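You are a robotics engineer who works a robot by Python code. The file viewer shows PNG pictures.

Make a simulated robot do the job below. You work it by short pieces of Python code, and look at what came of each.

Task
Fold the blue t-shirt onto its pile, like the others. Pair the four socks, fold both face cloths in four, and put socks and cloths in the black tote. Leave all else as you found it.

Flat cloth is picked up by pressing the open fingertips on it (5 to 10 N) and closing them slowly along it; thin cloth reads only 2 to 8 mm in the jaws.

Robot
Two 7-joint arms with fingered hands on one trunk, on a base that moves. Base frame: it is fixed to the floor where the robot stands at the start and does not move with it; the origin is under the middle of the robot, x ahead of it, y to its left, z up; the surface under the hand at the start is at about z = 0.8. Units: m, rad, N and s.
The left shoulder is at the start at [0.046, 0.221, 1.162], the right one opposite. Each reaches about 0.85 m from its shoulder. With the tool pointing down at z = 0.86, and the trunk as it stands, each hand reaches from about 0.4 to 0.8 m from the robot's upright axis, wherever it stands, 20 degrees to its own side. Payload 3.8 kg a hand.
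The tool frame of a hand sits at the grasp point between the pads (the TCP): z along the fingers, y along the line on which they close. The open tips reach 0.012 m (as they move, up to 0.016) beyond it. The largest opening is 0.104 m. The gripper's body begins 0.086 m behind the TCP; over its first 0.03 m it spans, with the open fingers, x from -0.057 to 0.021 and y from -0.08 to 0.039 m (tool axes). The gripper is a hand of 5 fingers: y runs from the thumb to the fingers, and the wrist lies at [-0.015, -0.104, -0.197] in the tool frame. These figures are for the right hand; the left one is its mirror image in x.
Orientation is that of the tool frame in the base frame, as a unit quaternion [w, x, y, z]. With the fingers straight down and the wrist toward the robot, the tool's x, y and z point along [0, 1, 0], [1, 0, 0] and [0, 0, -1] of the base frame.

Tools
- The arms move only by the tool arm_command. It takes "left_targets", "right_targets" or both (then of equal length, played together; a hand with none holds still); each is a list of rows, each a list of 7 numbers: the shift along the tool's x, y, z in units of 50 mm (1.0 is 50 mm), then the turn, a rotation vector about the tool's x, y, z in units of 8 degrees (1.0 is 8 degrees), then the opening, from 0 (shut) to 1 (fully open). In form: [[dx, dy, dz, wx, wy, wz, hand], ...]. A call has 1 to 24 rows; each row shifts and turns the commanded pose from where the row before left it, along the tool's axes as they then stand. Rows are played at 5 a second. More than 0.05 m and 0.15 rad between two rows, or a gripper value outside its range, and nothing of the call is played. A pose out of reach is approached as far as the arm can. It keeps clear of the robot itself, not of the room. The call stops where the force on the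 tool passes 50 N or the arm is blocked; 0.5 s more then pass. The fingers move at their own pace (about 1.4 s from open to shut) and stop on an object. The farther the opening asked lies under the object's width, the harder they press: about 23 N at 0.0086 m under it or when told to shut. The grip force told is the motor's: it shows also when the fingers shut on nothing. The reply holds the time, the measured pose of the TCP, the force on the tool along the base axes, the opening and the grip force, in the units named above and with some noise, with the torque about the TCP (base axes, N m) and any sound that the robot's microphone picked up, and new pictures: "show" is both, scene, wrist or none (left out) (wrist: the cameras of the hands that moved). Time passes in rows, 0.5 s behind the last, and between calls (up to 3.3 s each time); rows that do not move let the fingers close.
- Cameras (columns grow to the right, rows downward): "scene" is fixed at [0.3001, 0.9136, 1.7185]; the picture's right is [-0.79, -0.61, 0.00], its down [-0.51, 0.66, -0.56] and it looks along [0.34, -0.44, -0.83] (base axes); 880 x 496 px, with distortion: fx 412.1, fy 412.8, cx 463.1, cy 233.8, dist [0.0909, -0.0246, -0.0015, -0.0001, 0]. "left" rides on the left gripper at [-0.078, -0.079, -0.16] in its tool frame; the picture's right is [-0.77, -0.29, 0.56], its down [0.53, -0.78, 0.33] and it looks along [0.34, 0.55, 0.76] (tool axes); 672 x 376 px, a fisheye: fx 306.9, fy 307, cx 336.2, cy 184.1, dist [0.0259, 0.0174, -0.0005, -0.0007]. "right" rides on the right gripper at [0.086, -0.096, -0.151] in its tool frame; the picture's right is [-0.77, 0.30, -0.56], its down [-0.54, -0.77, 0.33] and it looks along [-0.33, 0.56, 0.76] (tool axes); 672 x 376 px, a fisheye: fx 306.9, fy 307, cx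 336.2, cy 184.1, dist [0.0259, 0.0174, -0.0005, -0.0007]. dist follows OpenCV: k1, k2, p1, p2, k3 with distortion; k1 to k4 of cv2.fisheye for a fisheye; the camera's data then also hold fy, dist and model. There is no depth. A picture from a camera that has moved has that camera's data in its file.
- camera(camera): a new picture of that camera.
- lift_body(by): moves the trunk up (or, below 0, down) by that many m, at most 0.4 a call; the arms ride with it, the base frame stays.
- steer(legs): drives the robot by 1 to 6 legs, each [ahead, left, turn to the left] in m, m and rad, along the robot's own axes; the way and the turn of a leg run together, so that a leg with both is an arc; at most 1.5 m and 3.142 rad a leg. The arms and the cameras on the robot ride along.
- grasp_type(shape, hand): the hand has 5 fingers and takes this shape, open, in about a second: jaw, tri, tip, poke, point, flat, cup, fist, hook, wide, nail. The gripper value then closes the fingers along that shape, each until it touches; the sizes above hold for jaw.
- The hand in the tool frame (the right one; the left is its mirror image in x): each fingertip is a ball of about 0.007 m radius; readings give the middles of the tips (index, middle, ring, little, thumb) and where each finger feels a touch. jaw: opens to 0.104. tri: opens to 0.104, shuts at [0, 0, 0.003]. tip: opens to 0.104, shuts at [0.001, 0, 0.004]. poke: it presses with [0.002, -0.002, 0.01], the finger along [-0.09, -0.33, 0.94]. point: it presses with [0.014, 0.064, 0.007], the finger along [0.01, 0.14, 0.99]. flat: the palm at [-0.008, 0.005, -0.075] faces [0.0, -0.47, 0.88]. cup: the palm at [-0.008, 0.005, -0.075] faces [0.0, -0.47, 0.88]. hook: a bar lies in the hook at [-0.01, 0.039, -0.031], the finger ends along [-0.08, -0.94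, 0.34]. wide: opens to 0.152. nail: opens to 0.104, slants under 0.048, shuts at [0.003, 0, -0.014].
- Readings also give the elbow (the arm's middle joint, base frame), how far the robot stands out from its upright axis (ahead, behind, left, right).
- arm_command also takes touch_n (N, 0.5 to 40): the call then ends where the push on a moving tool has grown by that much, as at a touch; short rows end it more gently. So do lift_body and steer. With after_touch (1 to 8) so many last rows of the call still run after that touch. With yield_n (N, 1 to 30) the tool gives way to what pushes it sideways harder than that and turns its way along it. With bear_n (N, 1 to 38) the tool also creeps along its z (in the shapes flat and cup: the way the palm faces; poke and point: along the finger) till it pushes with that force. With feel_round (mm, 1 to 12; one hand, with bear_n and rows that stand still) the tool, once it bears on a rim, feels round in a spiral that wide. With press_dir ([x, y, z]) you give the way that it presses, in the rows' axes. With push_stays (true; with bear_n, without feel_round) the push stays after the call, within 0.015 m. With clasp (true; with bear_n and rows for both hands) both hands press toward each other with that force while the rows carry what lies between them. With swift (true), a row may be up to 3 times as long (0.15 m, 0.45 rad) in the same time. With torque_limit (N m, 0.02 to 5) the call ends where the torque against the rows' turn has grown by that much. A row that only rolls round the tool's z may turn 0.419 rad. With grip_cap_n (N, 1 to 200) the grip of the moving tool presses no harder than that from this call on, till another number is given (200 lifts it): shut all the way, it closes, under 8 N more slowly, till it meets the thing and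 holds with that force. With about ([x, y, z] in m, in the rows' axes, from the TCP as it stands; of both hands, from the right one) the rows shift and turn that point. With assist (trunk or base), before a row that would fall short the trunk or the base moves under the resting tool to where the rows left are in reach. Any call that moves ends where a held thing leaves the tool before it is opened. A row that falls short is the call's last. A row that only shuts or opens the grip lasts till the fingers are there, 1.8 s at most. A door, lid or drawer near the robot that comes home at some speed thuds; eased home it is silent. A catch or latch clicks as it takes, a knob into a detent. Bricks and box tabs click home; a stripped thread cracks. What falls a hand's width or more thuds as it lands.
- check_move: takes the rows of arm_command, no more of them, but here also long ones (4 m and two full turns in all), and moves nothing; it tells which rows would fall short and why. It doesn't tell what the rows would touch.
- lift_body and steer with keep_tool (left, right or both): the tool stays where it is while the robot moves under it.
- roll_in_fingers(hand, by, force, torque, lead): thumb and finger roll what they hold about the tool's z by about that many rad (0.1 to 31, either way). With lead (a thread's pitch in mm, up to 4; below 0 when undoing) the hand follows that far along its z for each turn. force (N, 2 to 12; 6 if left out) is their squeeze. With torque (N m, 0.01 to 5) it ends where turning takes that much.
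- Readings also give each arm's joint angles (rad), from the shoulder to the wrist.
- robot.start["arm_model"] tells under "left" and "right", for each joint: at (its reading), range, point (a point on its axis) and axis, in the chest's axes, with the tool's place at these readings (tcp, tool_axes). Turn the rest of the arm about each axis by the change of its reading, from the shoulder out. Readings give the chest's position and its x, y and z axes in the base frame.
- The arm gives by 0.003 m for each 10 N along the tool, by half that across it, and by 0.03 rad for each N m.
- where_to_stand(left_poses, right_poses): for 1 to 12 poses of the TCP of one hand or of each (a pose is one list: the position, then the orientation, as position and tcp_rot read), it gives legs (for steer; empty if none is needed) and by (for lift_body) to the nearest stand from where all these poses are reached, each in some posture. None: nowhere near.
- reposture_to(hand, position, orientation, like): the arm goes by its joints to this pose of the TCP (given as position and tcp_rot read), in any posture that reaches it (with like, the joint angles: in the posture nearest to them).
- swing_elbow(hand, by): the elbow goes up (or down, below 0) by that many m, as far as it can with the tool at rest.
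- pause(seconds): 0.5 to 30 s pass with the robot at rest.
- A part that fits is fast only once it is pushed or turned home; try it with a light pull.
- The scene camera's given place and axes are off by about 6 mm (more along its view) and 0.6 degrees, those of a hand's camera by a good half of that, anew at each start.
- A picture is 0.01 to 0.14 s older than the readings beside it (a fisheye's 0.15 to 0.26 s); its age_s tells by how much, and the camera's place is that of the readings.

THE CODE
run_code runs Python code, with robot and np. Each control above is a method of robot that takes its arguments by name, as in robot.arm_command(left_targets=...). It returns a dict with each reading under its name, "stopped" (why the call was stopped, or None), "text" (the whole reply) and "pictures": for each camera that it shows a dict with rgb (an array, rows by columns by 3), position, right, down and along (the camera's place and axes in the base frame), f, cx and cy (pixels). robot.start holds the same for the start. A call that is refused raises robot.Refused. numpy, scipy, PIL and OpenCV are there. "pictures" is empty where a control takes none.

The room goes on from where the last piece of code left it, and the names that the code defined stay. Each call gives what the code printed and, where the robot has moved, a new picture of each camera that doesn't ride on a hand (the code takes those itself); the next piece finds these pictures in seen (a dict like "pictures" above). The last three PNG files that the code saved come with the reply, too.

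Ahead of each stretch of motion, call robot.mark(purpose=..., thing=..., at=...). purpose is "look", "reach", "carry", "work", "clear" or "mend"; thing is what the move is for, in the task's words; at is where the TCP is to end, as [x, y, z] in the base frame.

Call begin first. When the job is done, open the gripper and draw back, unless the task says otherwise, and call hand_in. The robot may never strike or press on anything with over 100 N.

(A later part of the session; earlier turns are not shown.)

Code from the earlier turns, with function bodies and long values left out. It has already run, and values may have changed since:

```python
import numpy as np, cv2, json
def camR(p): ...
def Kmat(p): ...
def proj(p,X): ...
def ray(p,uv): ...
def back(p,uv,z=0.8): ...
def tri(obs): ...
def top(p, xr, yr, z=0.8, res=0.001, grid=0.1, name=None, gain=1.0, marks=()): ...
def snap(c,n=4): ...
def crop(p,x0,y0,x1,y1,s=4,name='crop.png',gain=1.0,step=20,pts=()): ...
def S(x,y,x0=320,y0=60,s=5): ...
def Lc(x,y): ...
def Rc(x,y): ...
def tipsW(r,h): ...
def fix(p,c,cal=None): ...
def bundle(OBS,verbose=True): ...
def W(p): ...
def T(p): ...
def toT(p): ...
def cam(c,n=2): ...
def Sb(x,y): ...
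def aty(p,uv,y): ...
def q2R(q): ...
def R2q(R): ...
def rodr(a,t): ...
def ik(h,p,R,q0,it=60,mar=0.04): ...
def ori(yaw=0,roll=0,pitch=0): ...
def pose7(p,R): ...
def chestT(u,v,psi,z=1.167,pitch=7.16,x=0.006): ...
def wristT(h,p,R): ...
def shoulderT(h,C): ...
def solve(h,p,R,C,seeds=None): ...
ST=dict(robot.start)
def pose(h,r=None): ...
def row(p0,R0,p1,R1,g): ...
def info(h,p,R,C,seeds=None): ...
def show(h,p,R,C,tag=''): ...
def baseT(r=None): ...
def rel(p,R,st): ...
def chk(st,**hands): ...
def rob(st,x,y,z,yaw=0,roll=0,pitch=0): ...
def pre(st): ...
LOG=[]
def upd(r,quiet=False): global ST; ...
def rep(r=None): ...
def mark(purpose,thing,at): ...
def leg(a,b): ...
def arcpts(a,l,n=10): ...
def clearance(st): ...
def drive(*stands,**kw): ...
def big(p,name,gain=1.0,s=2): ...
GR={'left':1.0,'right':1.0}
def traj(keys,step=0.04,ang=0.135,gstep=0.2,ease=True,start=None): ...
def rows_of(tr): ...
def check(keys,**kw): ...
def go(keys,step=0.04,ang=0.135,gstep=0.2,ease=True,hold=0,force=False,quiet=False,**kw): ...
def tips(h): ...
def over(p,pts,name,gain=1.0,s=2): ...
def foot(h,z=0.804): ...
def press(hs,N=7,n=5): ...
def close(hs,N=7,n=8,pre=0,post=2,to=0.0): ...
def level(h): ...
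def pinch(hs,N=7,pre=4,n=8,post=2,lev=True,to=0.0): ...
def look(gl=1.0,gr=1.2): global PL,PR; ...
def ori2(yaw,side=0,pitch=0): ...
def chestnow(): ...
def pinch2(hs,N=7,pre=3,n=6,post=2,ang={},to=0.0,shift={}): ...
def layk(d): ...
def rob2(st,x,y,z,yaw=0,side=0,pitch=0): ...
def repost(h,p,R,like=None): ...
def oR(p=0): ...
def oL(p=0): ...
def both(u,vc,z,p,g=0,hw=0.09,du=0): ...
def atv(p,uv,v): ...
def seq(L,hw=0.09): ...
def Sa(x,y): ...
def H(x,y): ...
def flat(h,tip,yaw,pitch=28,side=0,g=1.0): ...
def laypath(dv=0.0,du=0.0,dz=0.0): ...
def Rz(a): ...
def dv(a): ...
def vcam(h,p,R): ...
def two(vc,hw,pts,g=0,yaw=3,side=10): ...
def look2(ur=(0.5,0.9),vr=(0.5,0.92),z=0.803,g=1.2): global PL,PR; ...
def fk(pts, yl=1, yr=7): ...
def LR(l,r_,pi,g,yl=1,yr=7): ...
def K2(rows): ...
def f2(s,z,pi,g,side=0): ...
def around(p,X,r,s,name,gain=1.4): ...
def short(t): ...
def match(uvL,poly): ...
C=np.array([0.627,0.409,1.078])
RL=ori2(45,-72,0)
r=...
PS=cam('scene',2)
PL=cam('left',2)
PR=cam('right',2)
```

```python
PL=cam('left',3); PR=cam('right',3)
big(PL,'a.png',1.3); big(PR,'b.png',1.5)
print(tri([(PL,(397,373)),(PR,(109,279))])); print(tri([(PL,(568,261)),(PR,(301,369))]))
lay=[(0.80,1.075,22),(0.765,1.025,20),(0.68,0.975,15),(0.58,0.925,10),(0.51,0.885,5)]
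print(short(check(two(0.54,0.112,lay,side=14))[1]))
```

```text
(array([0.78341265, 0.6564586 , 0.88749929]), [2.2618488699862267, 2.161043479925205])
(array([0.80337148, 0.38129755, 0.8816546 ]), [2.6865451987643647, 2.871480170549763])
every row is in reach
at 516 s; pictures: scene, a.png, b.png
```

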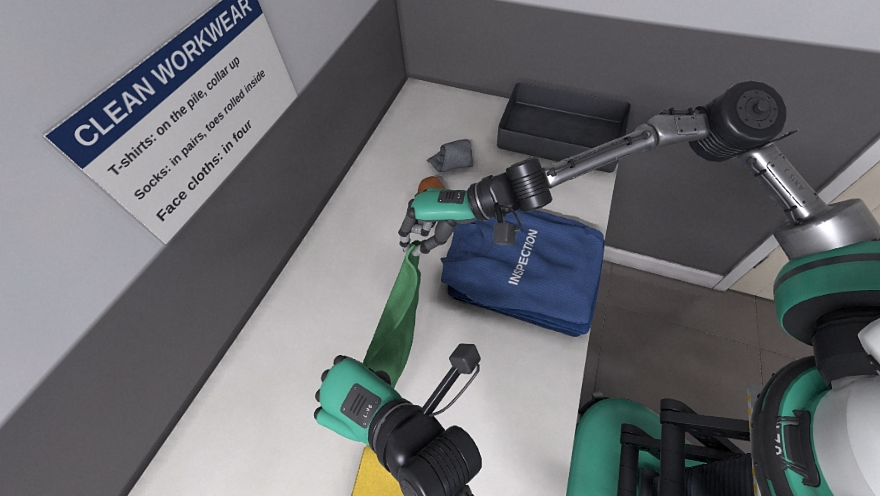

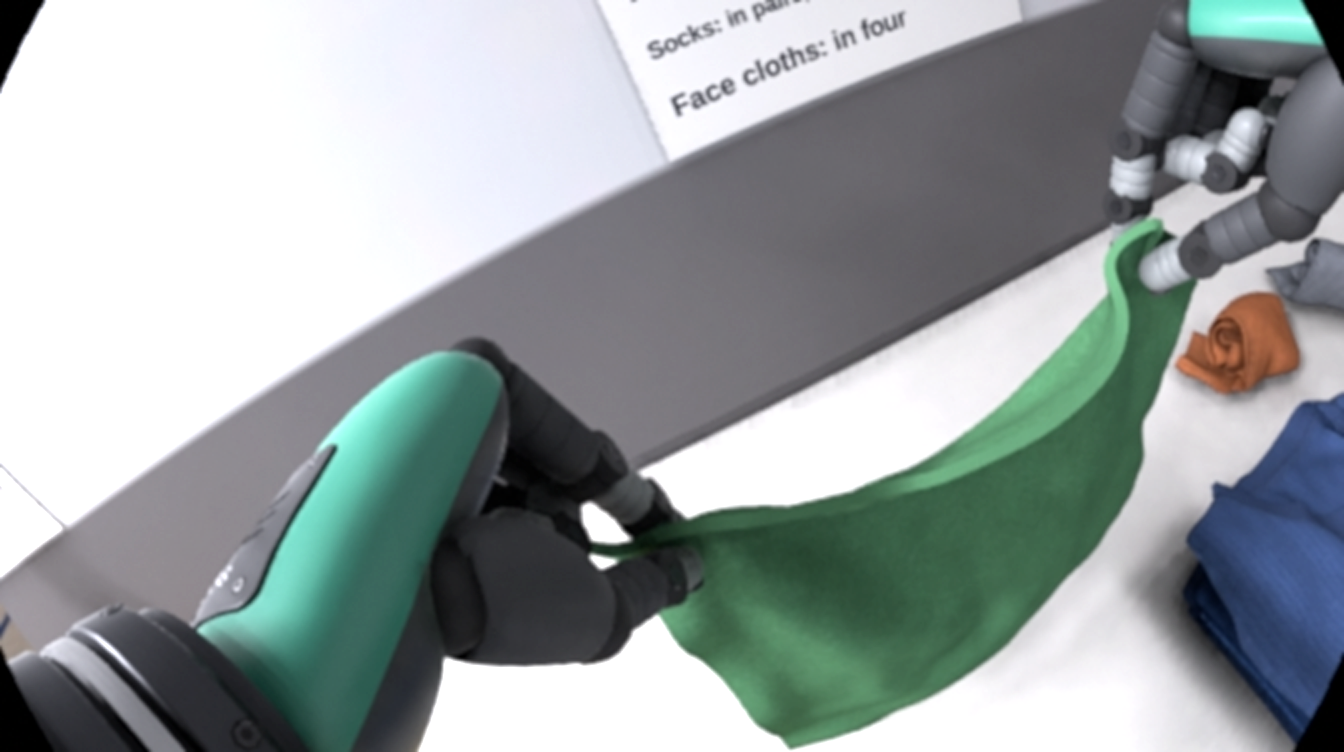

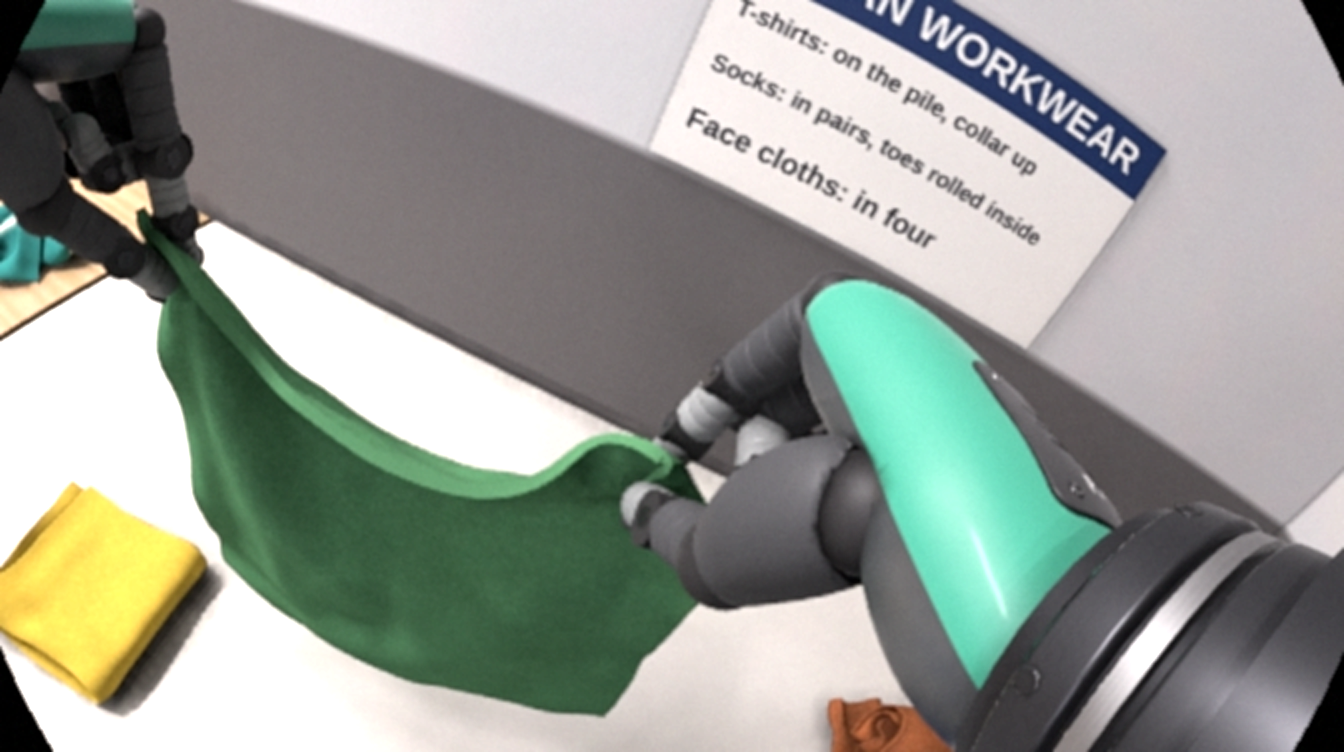

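```python
lay=[(0.79,1.075,22),(0.76,1.025,20),(0.675,0.975,15),(0.585,0.933,10),(0.505,0.895,4)]
mark('work','green face cloth',(0.505,0.442,0.895))
r=go(two(0.552,0.11,lay,side=14),step=0.03)
look2((0.44,0.84),(0.33,0.75))
```

```text
left joints allow a turn about the tool's z of : [4.014, -1.745]
   right joints allow a turn about the tool's z of : [1.222, -2.967]
   stops so far : 1
L [0.5037 0.6618 0.895 ] yaw -3 z [ 0.05 -0.24 -0.97] w 0.0000 g 22.6 F [-0.1 -0.3 -0.9] elb [0.23 1.02 1.08]
R [0.5047 0.44   0.8954] yaw 3 z [ 0.05  0.24 -0.97] w 0.0067 g 23.1 F [ 0.1  0.2 -0.6] elb [0.32 0.1  1.25]
base [0.093 0.538 0.038] chest z 1.1664 t 519.2
at 519 s; pictures: scene, a.png, b.png, c.png
```

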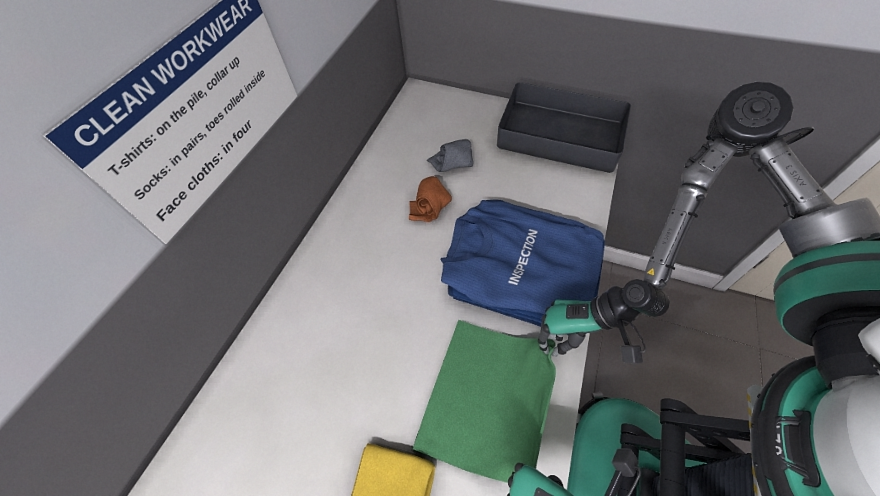

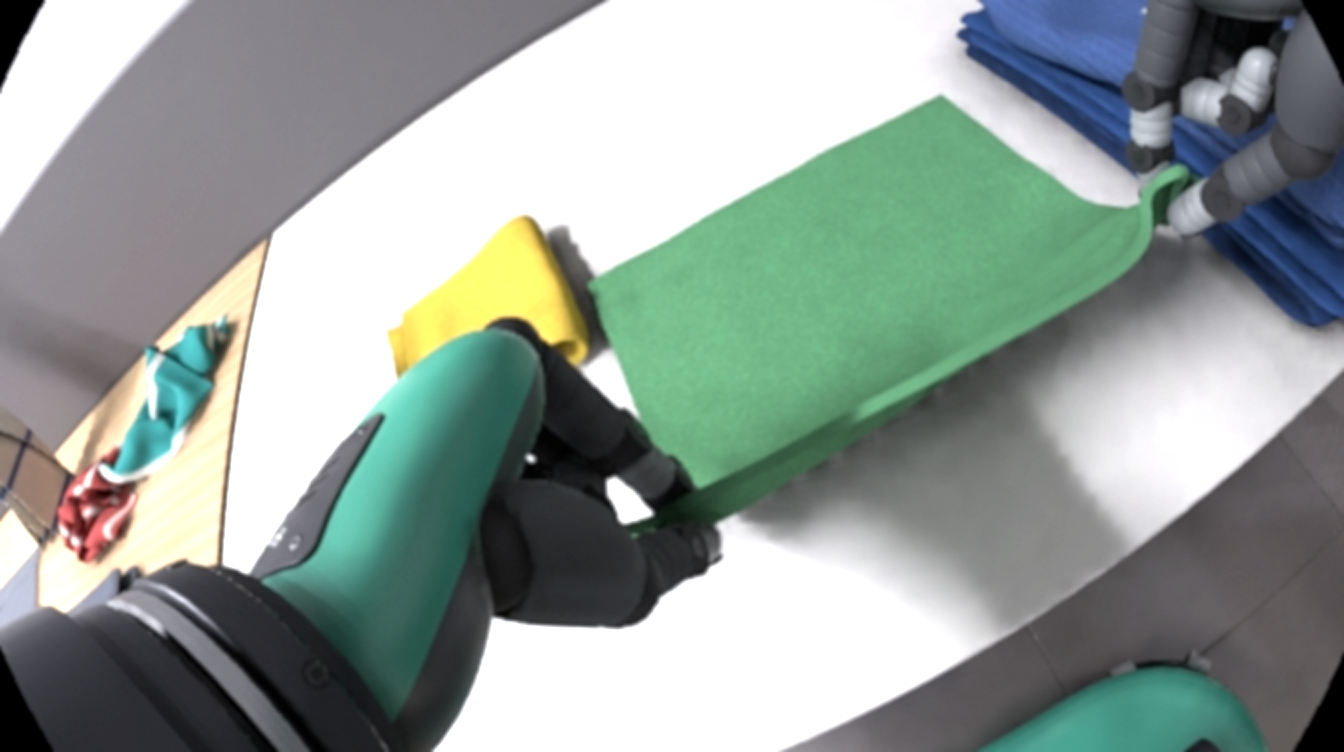

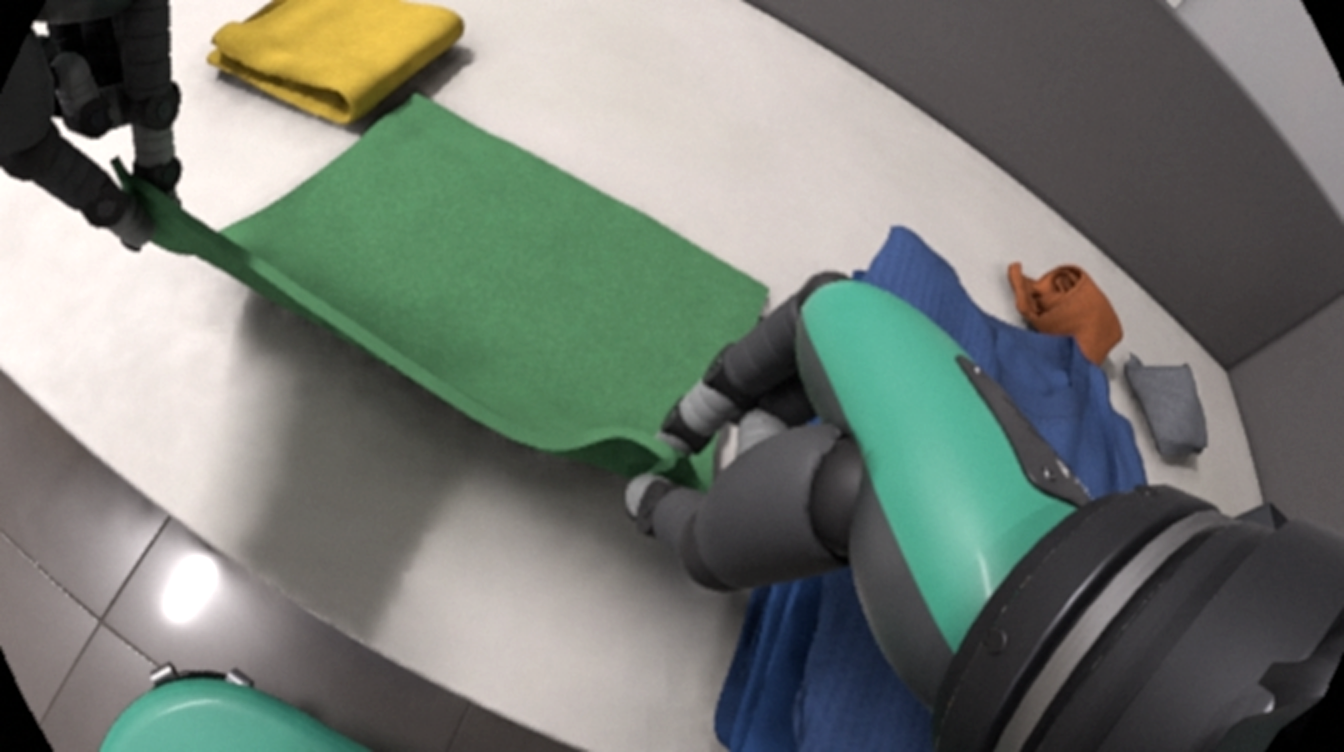

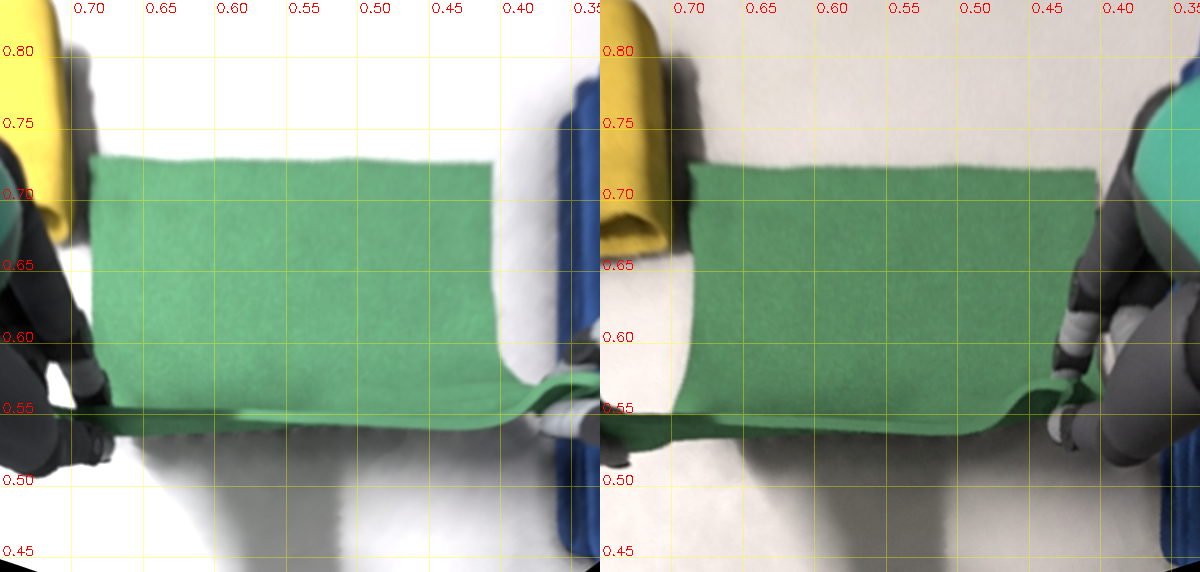

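```python
mark('work','green face cloth',(0.665,0.442,0.866))
r=go(two(0.552,0.111,[(0.545,0.903,-2),(0.60,0.898,-11),(0.665,0.866,-20)],side=12),step=0.025)
look2((0.48,0.84),(0.33,0.75))
```

```text
NOT MOVED: 8 right hand would fall short: row 7, 8 (row 7: joint 1, 2 at its end (1 is at the shoulder); short by 0.008 m and 0.017 rad; another posture of the arm reaches the last pose; with assist the robot looks for a place from which the rows are in reach)
at 519 s; pictures: scene, a.png, b.png, c.png
```

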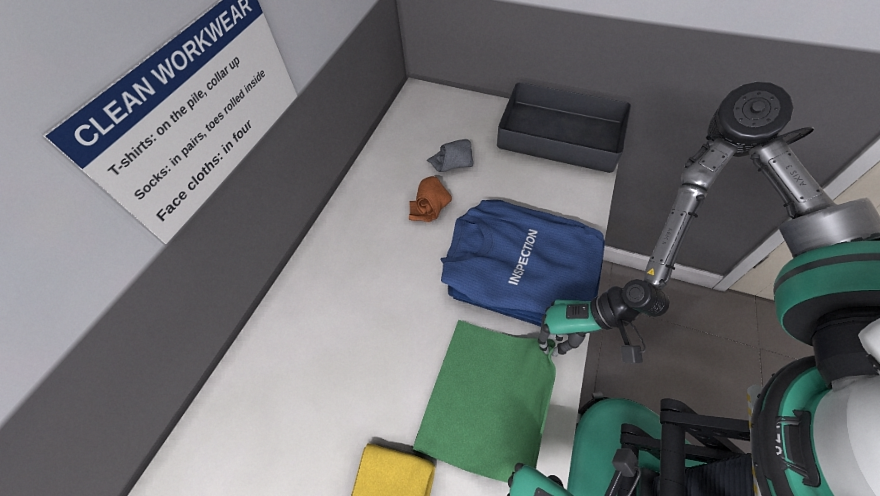

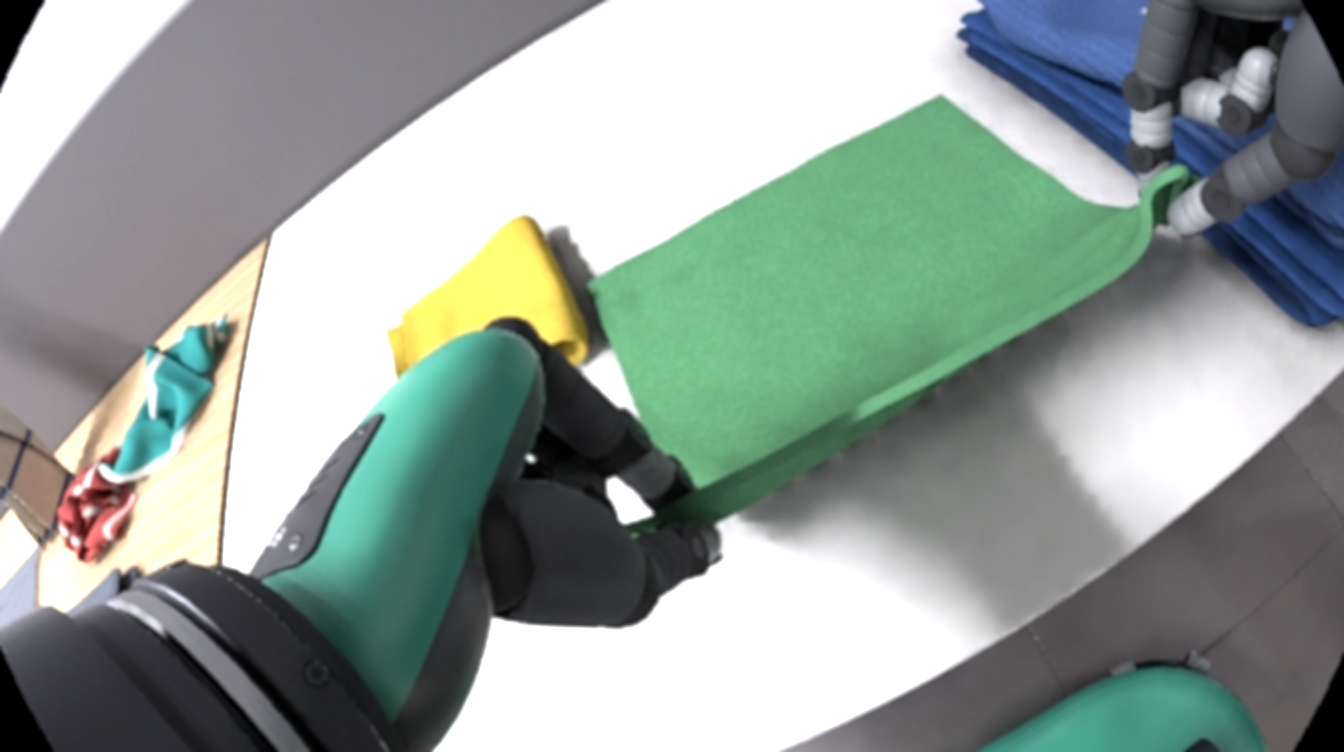

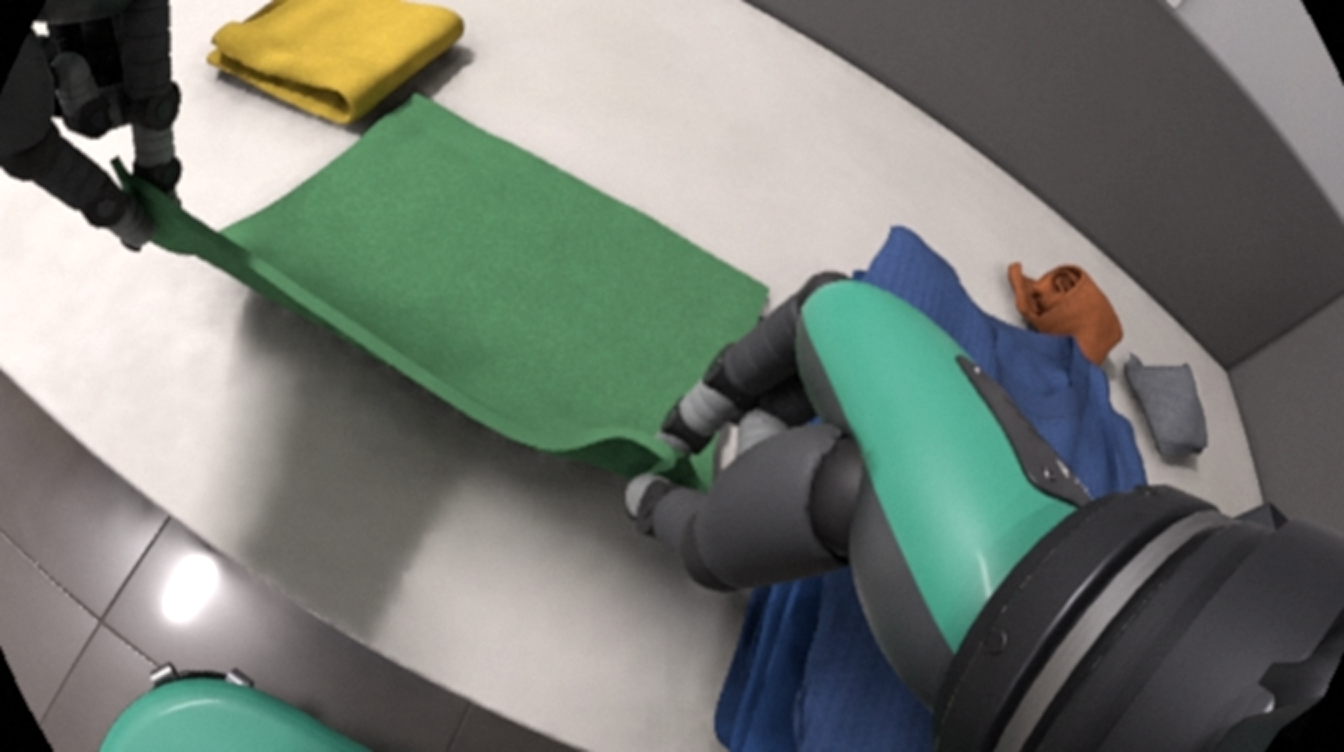

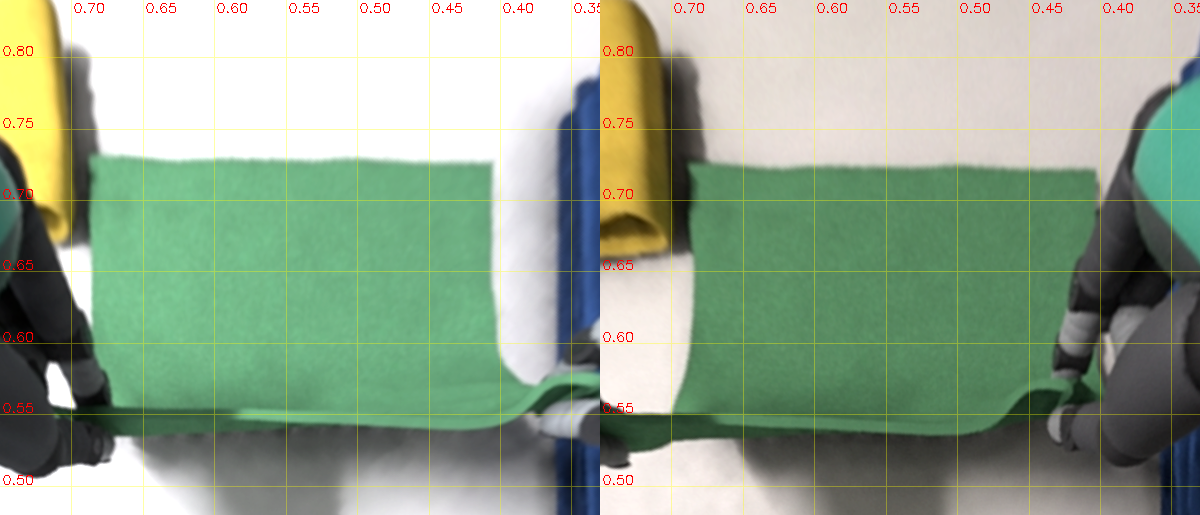

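```python
print(ST['right_joint angles'], ST['left_joint angles'], robot.start['arm_model']['right']['range'])
for l in LOG[-14:]: print(l['time_s'], l['right_joint angles'], T(np.array(l['right_elbow'])).round(2))
```

```text
[-0.902, 2.251, 0.696, 2.429, 0.559, -0.864, 1.991] [0.85, 1.213, -1.044, 2.454, 0.595, -1.115, 1.318] [[-1.15192, 2.96706], [-0.40143, 2.56563], [-2.56563, 2.56563], [0.03491, 2.51327], [-2.86234, 2.86234], [-2.00713, 2.00713], [-3.00197, 3.00197]]
475.1 [1.292, 1.15, -1.08, 1.902, 1.028, -1.239, 0.738] [0.34 0.17 1.12]
477.2 [1.292, 1.15, -1.08, 1.902, 1.028, -1.239, 0.738] [0.27 0.06 1.12]
478.1 [1.292, 1.15, -1.08, 1.904, 1.028, -1.239, 0.738] [0.27 0.06 1.12]
480.6 [1.068, 1.967, -1.349, 2.292, 0.737, -0.979, 1.536] [0.07 0.03 1.22]
481.8 [1.005, 1.861, -1.503, 2.196, 0.401, -0.829, 1.696] [0.1  0.03 1.2 ]
482.9 [1.0, 1.845, -1.51, 2.178, 0.391, -0.822, 1.705] [0.1  0.02 1.19]
487.4 [0.991, 1.834, -1.485, 2.152, 0.475, -0.805, 1.644] [0.1  0.02 1.19]
491.1 [1.119, 1.92, -0.436, 1.868, 1.316, -1.117, 0.628] [0.08 0.03 1.23]
495.9 [1.121, 1.92, -0.44, 1.869, 1.316, -1.114, 0.63] [0.08 0.03 1.23]
499.6 [-0.367, 2.484, 1.014, 1.847, 1.257, -1.337, 1.588] [0.27 0.15 1.37]
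506.0 [-0.368, 2.484, 1.012, 1.848, 1.255, -1.335, 1.59] [0.27 0.15 1.37]
508.1 [-0.368, 2.484, 1.012, 1.848, 1.255, -1.335, 1.59] [0.27 0.15 1.37]
512.4 [-0.901, 2.482, 1.091, 1.513, 1.297, -0.553, 1.154] [0.36 0.16 1.28]
519.2 [-0.902, 2.251, 0.696, 2.429, 0.559, -0.864, 1.991] [0.32 0.1  1.25]
at 519 s; pictures: none, as the robot has not moved
```

```python
def foldK(yr,sr,pr,du=0.0):
    K=two(0.552,0.111,[(0.545,0.903,-2),(0.60,0.898,-11),(0.665,0.866,-20),(0.694,0.831,-25),(0.702,0.841,-15,0.552,0.5),(0.702,0.875,-6,0.552,0.6)],side=12)
    fr=[0.1,0.45,0.8,1,0.6,0.25]; ws=[0.3,0.6,1,1,1,1]
    K['right']=[(np.array(k[0])-[du*w,0,0],ori2(3+(yr-3)*w,14+(sr-14)*w,pr*f),k[2]) for k,f,w in zip(K['right'],fr,ws)]
    return K
for yr,sr,pr,du in [(3,12,-25,0),(3,12,-15,0),(3,12,-8,0),(3,25,-20,0),(20,12,-20,0),(20,25,-20,0),(-12,12,-20,0),(3,12,-25,0.05),(3,12,-25,0.1)]:
    n,t=check(foldK(yr,sr,pr,du),step=0.025); print(yr,sr,pr,du,n,t[:260])
```

```text
3 12 -25 0 14 right hand would fall short: row 7, 8, 9, 10 (row 7: joint 1, 2 at its end (1 is at the shoulder); short by 0.007 m and 0.017 rad; another posture of the arm reaches the last pose; with assist the robot looks for a place from which the rows are in reach)
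3 12 -15 0 14 right hand would fall short: row 8, 9, 10 (row 8: joint 1, 2 at its end (1 is at the shoulder); short by 0.014 m and 0.017 rad; another posture of the arm reaches the last pose; with assist the robot looks for a place from which the rows are in reach)
3 12 -8 0 14 right hand would fall short: row 8, 9, 10 (row 8: joint 1, 2 at its end (1 is at the shoulder); short by 0.003 m and 0.0 rad; another posture of the arm reaches the last pose; with assist the robot looks for a place from which the rows are in reach)
3 25 -20 0 14 right hand would fall short: row 8, 9, 10 (row 8: joint 1, 2 at its end (1 is at the shoulder); short by 0.005 m and 0.0 rad; another posture of the arm reaches the last pose; with assist the robot looks for a place from which the rows are in reach)
20 12 -20 0 14 right hand would fall short: row 7, 8, 9, 10 (row 7: joint 1, 2 at its end (1 is at the shoulder); short by 0.004 m and 0.0 rad; another posture of the arm reaches the last pose; with assist the robot looks for a place from which the rows are in reach)
20 25 -20 0 14 right hand would fall short: row 8, 9, 10 (row 8: joint 1, 2 at its end (1 is at the shoulder); short by 0.021 m and 0.035 rad; another posture of the arm reaches the last pose; with assist the robot looks for a place from which the rows are in reach)
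-12 12 -20 0 14 right hand would fall short: row 8, 9, 10 (row 8: joint 1, 2 at its end (1 is at the shoulder); short by 0.023 m and 0.035 rad; another posture of the arm reaches the last pose; with assist the robot looks for a place from which the rows are in reach)
3 12 -25 0.05 14 right hand would fall short: row 9, 10 (row 9: joint 1, 2 at its end (1 is at the shoulder); short by 0.023 m and 0.035 rad; another posture of the arm reaches the last pose; with assist the robot looks for a place from which the rows are in reach)
3 12 -25 0.1 14 every row is in reach
at 519 s; pictures: scene
```

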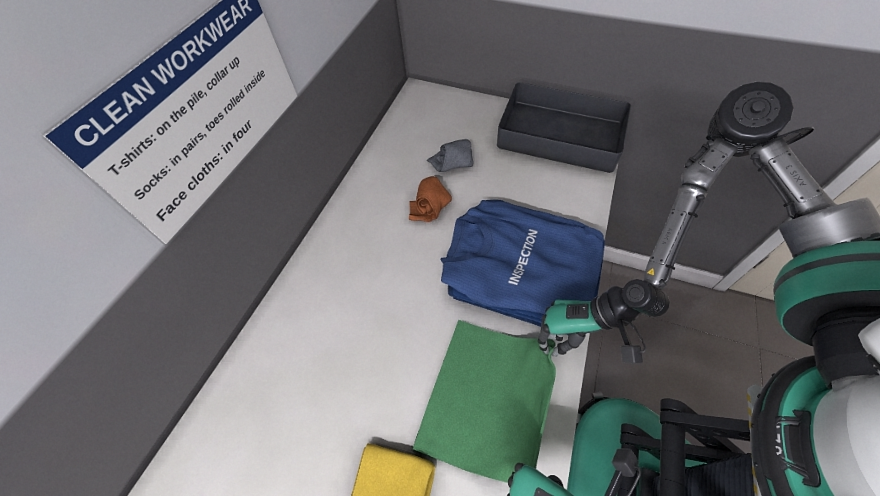

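```python
mark('work','green face cloth',(0.665,0.442,0.866))
r=drive((0.20,0.538,0))
r=go(two(0.552,0.111,[(0.64,0.882,-10),(0.667,0.864,-20)],side=12),step=0.025)
look2((0.48,0.84),(0.33,0.75))
```

```text
stops so far : 1
L [0.6139 0.6607 0.8947] yaw -3 z [ 0.05 -0.25 -0.97] w 0.0000 g 22.5 F [ 0.3  0.2 -0.6] elb [0.34 1.02 1.08]
R [0.6145 0.4394 0.8945] yaw 3 z [ 0.05  0.24 -0.97] w 0.0067 g 23.1 F [ 0.4  0.4 -0.8] elb [0.43 0.1  1.25]
base [ 0.201  0.534 -0.191] chest z 1.1663 t 521.1
   left joints allow a turn about the tool's z of : [3.316, -2.618]
   right joints allow a turn about the tool's z of : [0.524, -0.698]
   stops so far : 1
L [0.666  0.6635 0.8639] yaw -3 z [-0.34 -0.19 -0.92] w 0.0000 g 22.5 F [-0.4  0.4 -1.6] elb [0.42 0.97 1.05]
R [0.6659 0.4412 0.865 ] yaw 3 z [-0.34  0.19 -0.92] w 0.0064 g 22.8 F [-0.5  0.8 -0.2] elb [0.48 0.16 1.26]
base [ 0.2    0.534 -0.191] chest z 1.1657 t 522.6
at 523 s; pictures: scene, a.png, b.png, c.png
```

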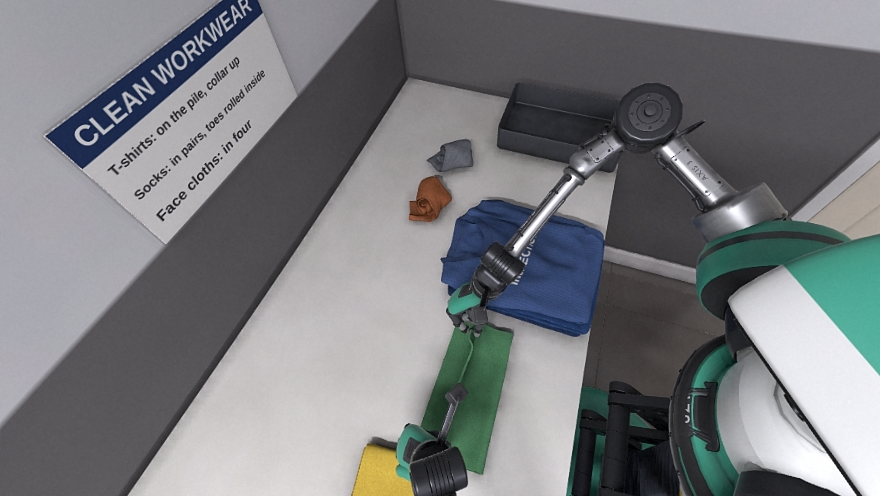

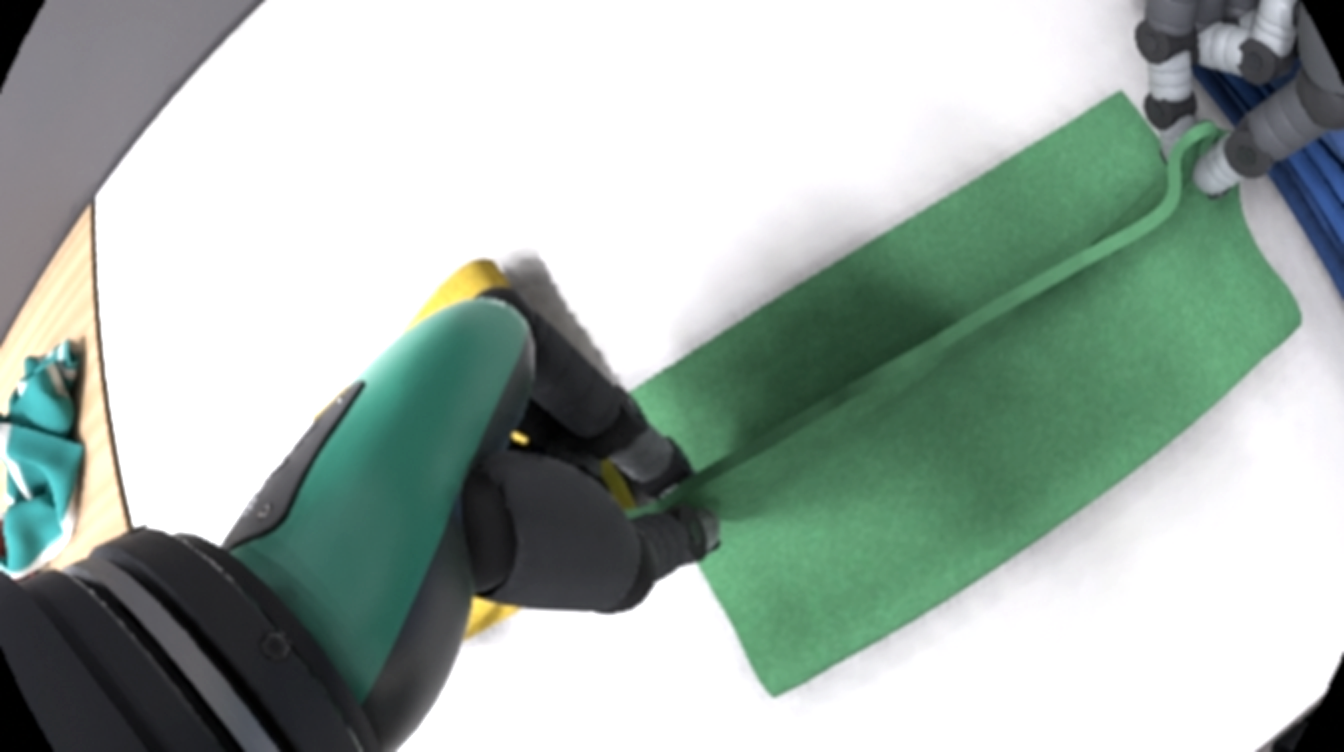

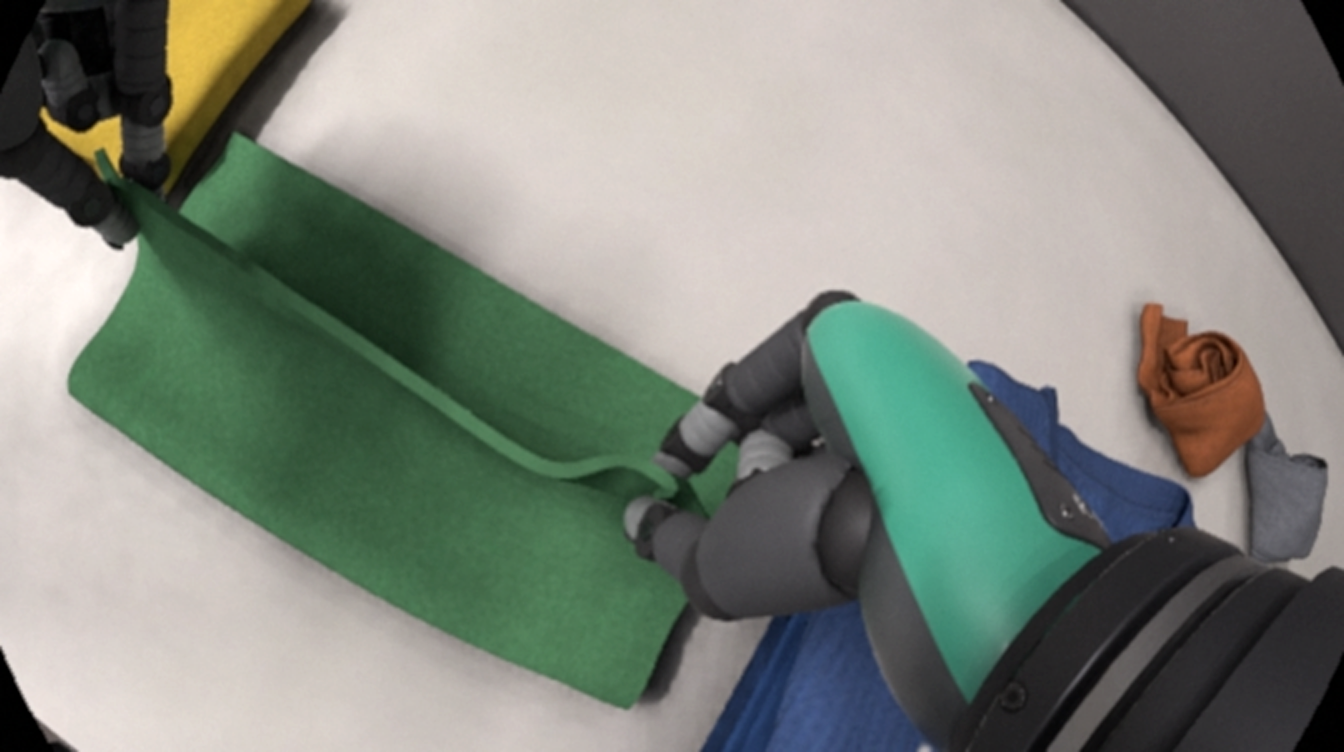

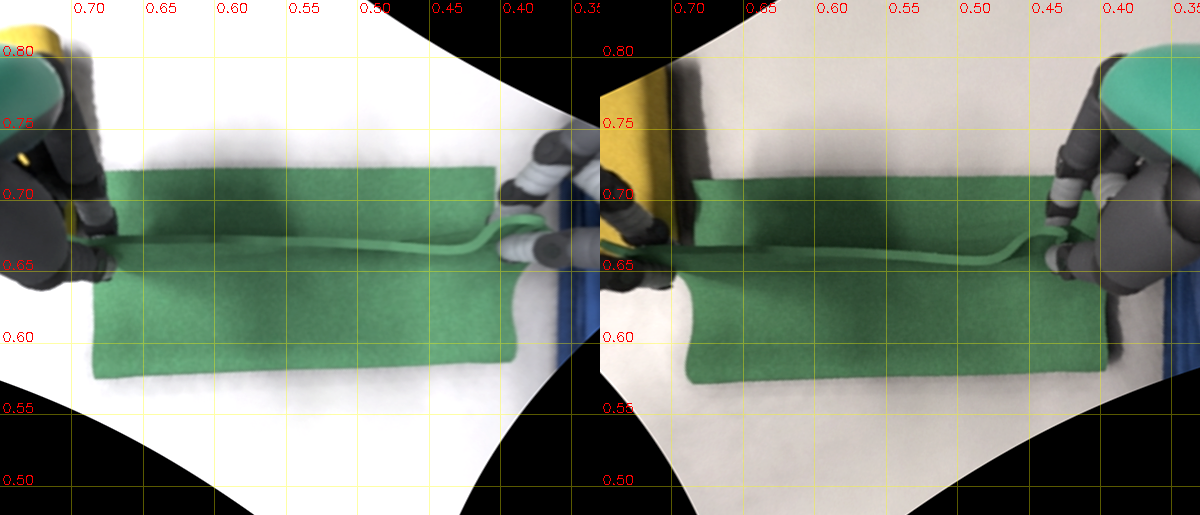

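```python
mark('work','green face cloth',(0.689,0.441,0.831))
r=go(two(0.552,0.111,[(0.681,0.848,-23),(0.689,0.831,-25)],side=11),step=0.015,quiet=True)
if r:
    mark('clear','green face cloth',(0.698,0.441,0.878))
    r=go(two(0.552,0.111,[(0.692,0.834,-21,0.552,0.3),(0.698,0.841,-15,0.552,0.55),(0.698,0.878,-6,0.552,0.6)],side=10),step=0.02,gstep=0.15)
look2((0.48,0.84),(0.33,0.75))
```

```text
left joints allow a turn about the tool's z of : [3.491, -2.269]
   right joints allow a turn about the tool's z of : [0.524, -0.349]
   stops so far : 1
L [0.6987 0.6635 0.8782] yaw -3 z [-0.11 -0.17 -0.98] w 0.0555 g 0.1 F [ 0.3  0.4 -0.8] elb [0.41 0.97 1.05]
R [0.6987 0.4415 0.8787] yaw 3 z [-0.11  0.16 -0.98] w 0.0589 g 0.0 F [-0.  -0.1  0.2] elb [0.47 0.15 1.25]
base [ 0.2    0.534 -0.191] chest z 1.1665 t 525.8
at 526 s; pictures: scene, a.png, b.png, c.png
```

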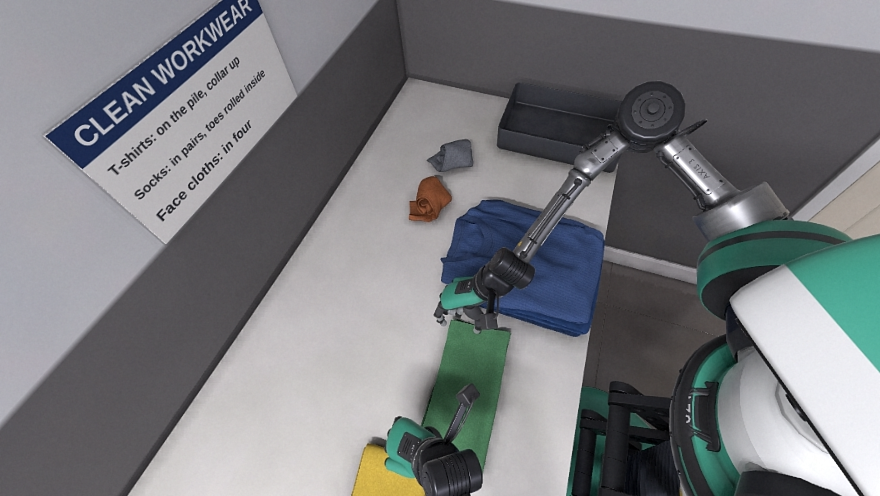

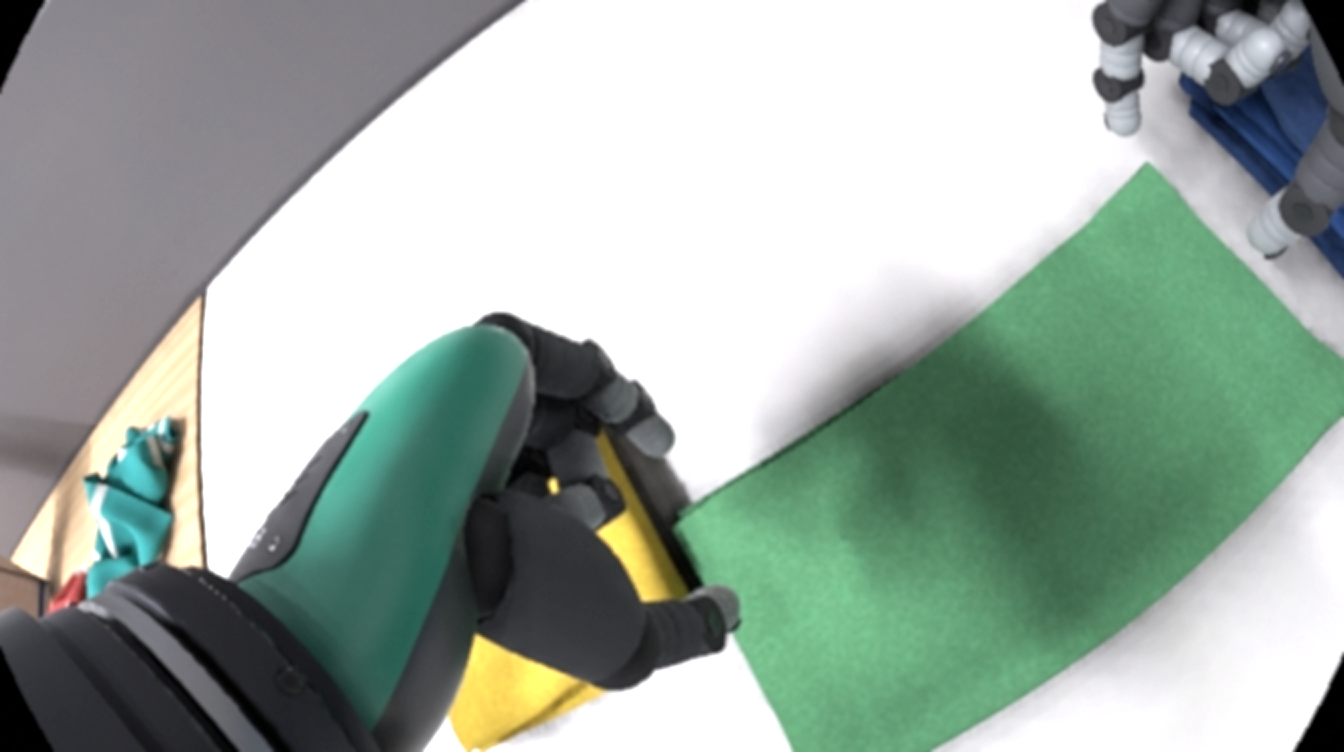

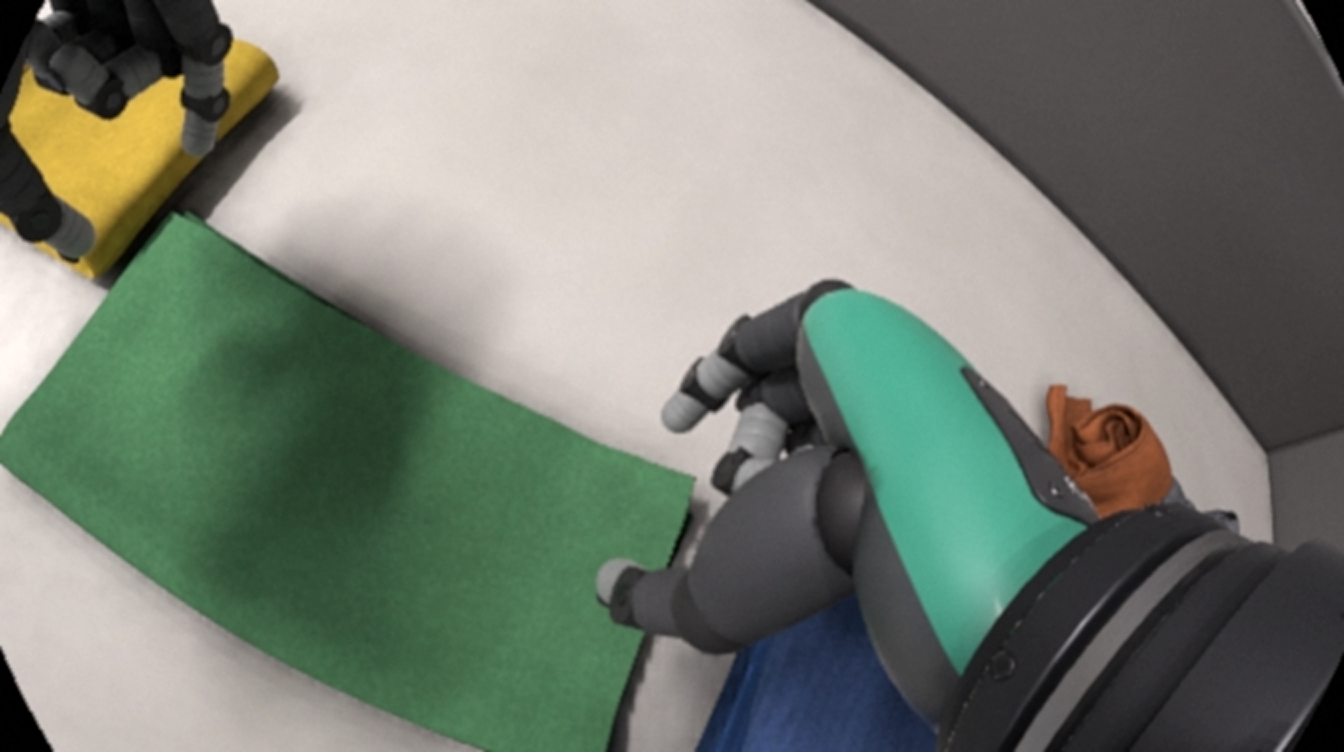

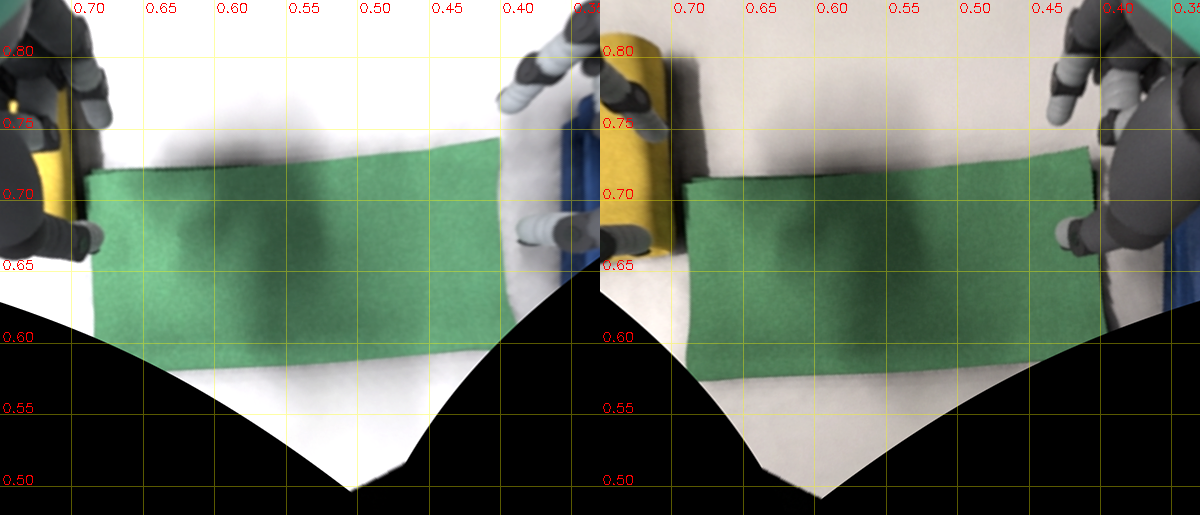

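```python
mark('clear','green face cloth',(0.76,0.2,1.0))
r=go({'right':[((0.695,0.42,0.94),ori2(3,8,-3),0.6),((0.69,0.35,1.0),ori2(2,5,0),0.6)],
      'left':[((0.69,0.655,0.895),ori2(-14,-8,-5),0.6),((0.68,0.64,0.90),ori2(-30,-6,-5),0.6)]},quiet=True)
if r:
    r=repost('right',(0.76,0.2,1.0),ori2(0,0,0),[1.292,1.15,-1.08,1.902,1.028,-1.239,0.738])
    print(ST['right_joint angles'])
    r=upd(robot.grasp_type(shape='jaw',hand='left'),quiet=True); GR['left']=1.0
PS=cam('scene',3); top(PS,(0.53,0.80),(0.33,0.72),0.808,0.0005,0.05,'a.png',1.2)
```

```text
   stops so far : 1
L [0.6801 0.6399 0.8993] yaw -30 z [-0.13 -0.05 -0.99] w 0.0592 g 0.1 F [-0.7  0.5 -0.4] elb [0.42 0.97 1.06]
R [0.7602 0.2    1.0002] yaw 0 z [-0.  0. -1.] w 0.0622 g 0.0 F [-0.  -0.1 -0.4] elb [0.36 0.05 1.13]
base [ 0.2    0.534 -0.191] chest z 1.1652 t 531.0
[1.3, 1.223, -0.995, 1.81, 1.159, -1.236, 0.555]
at 532 s; pictures: scene, a.png
```

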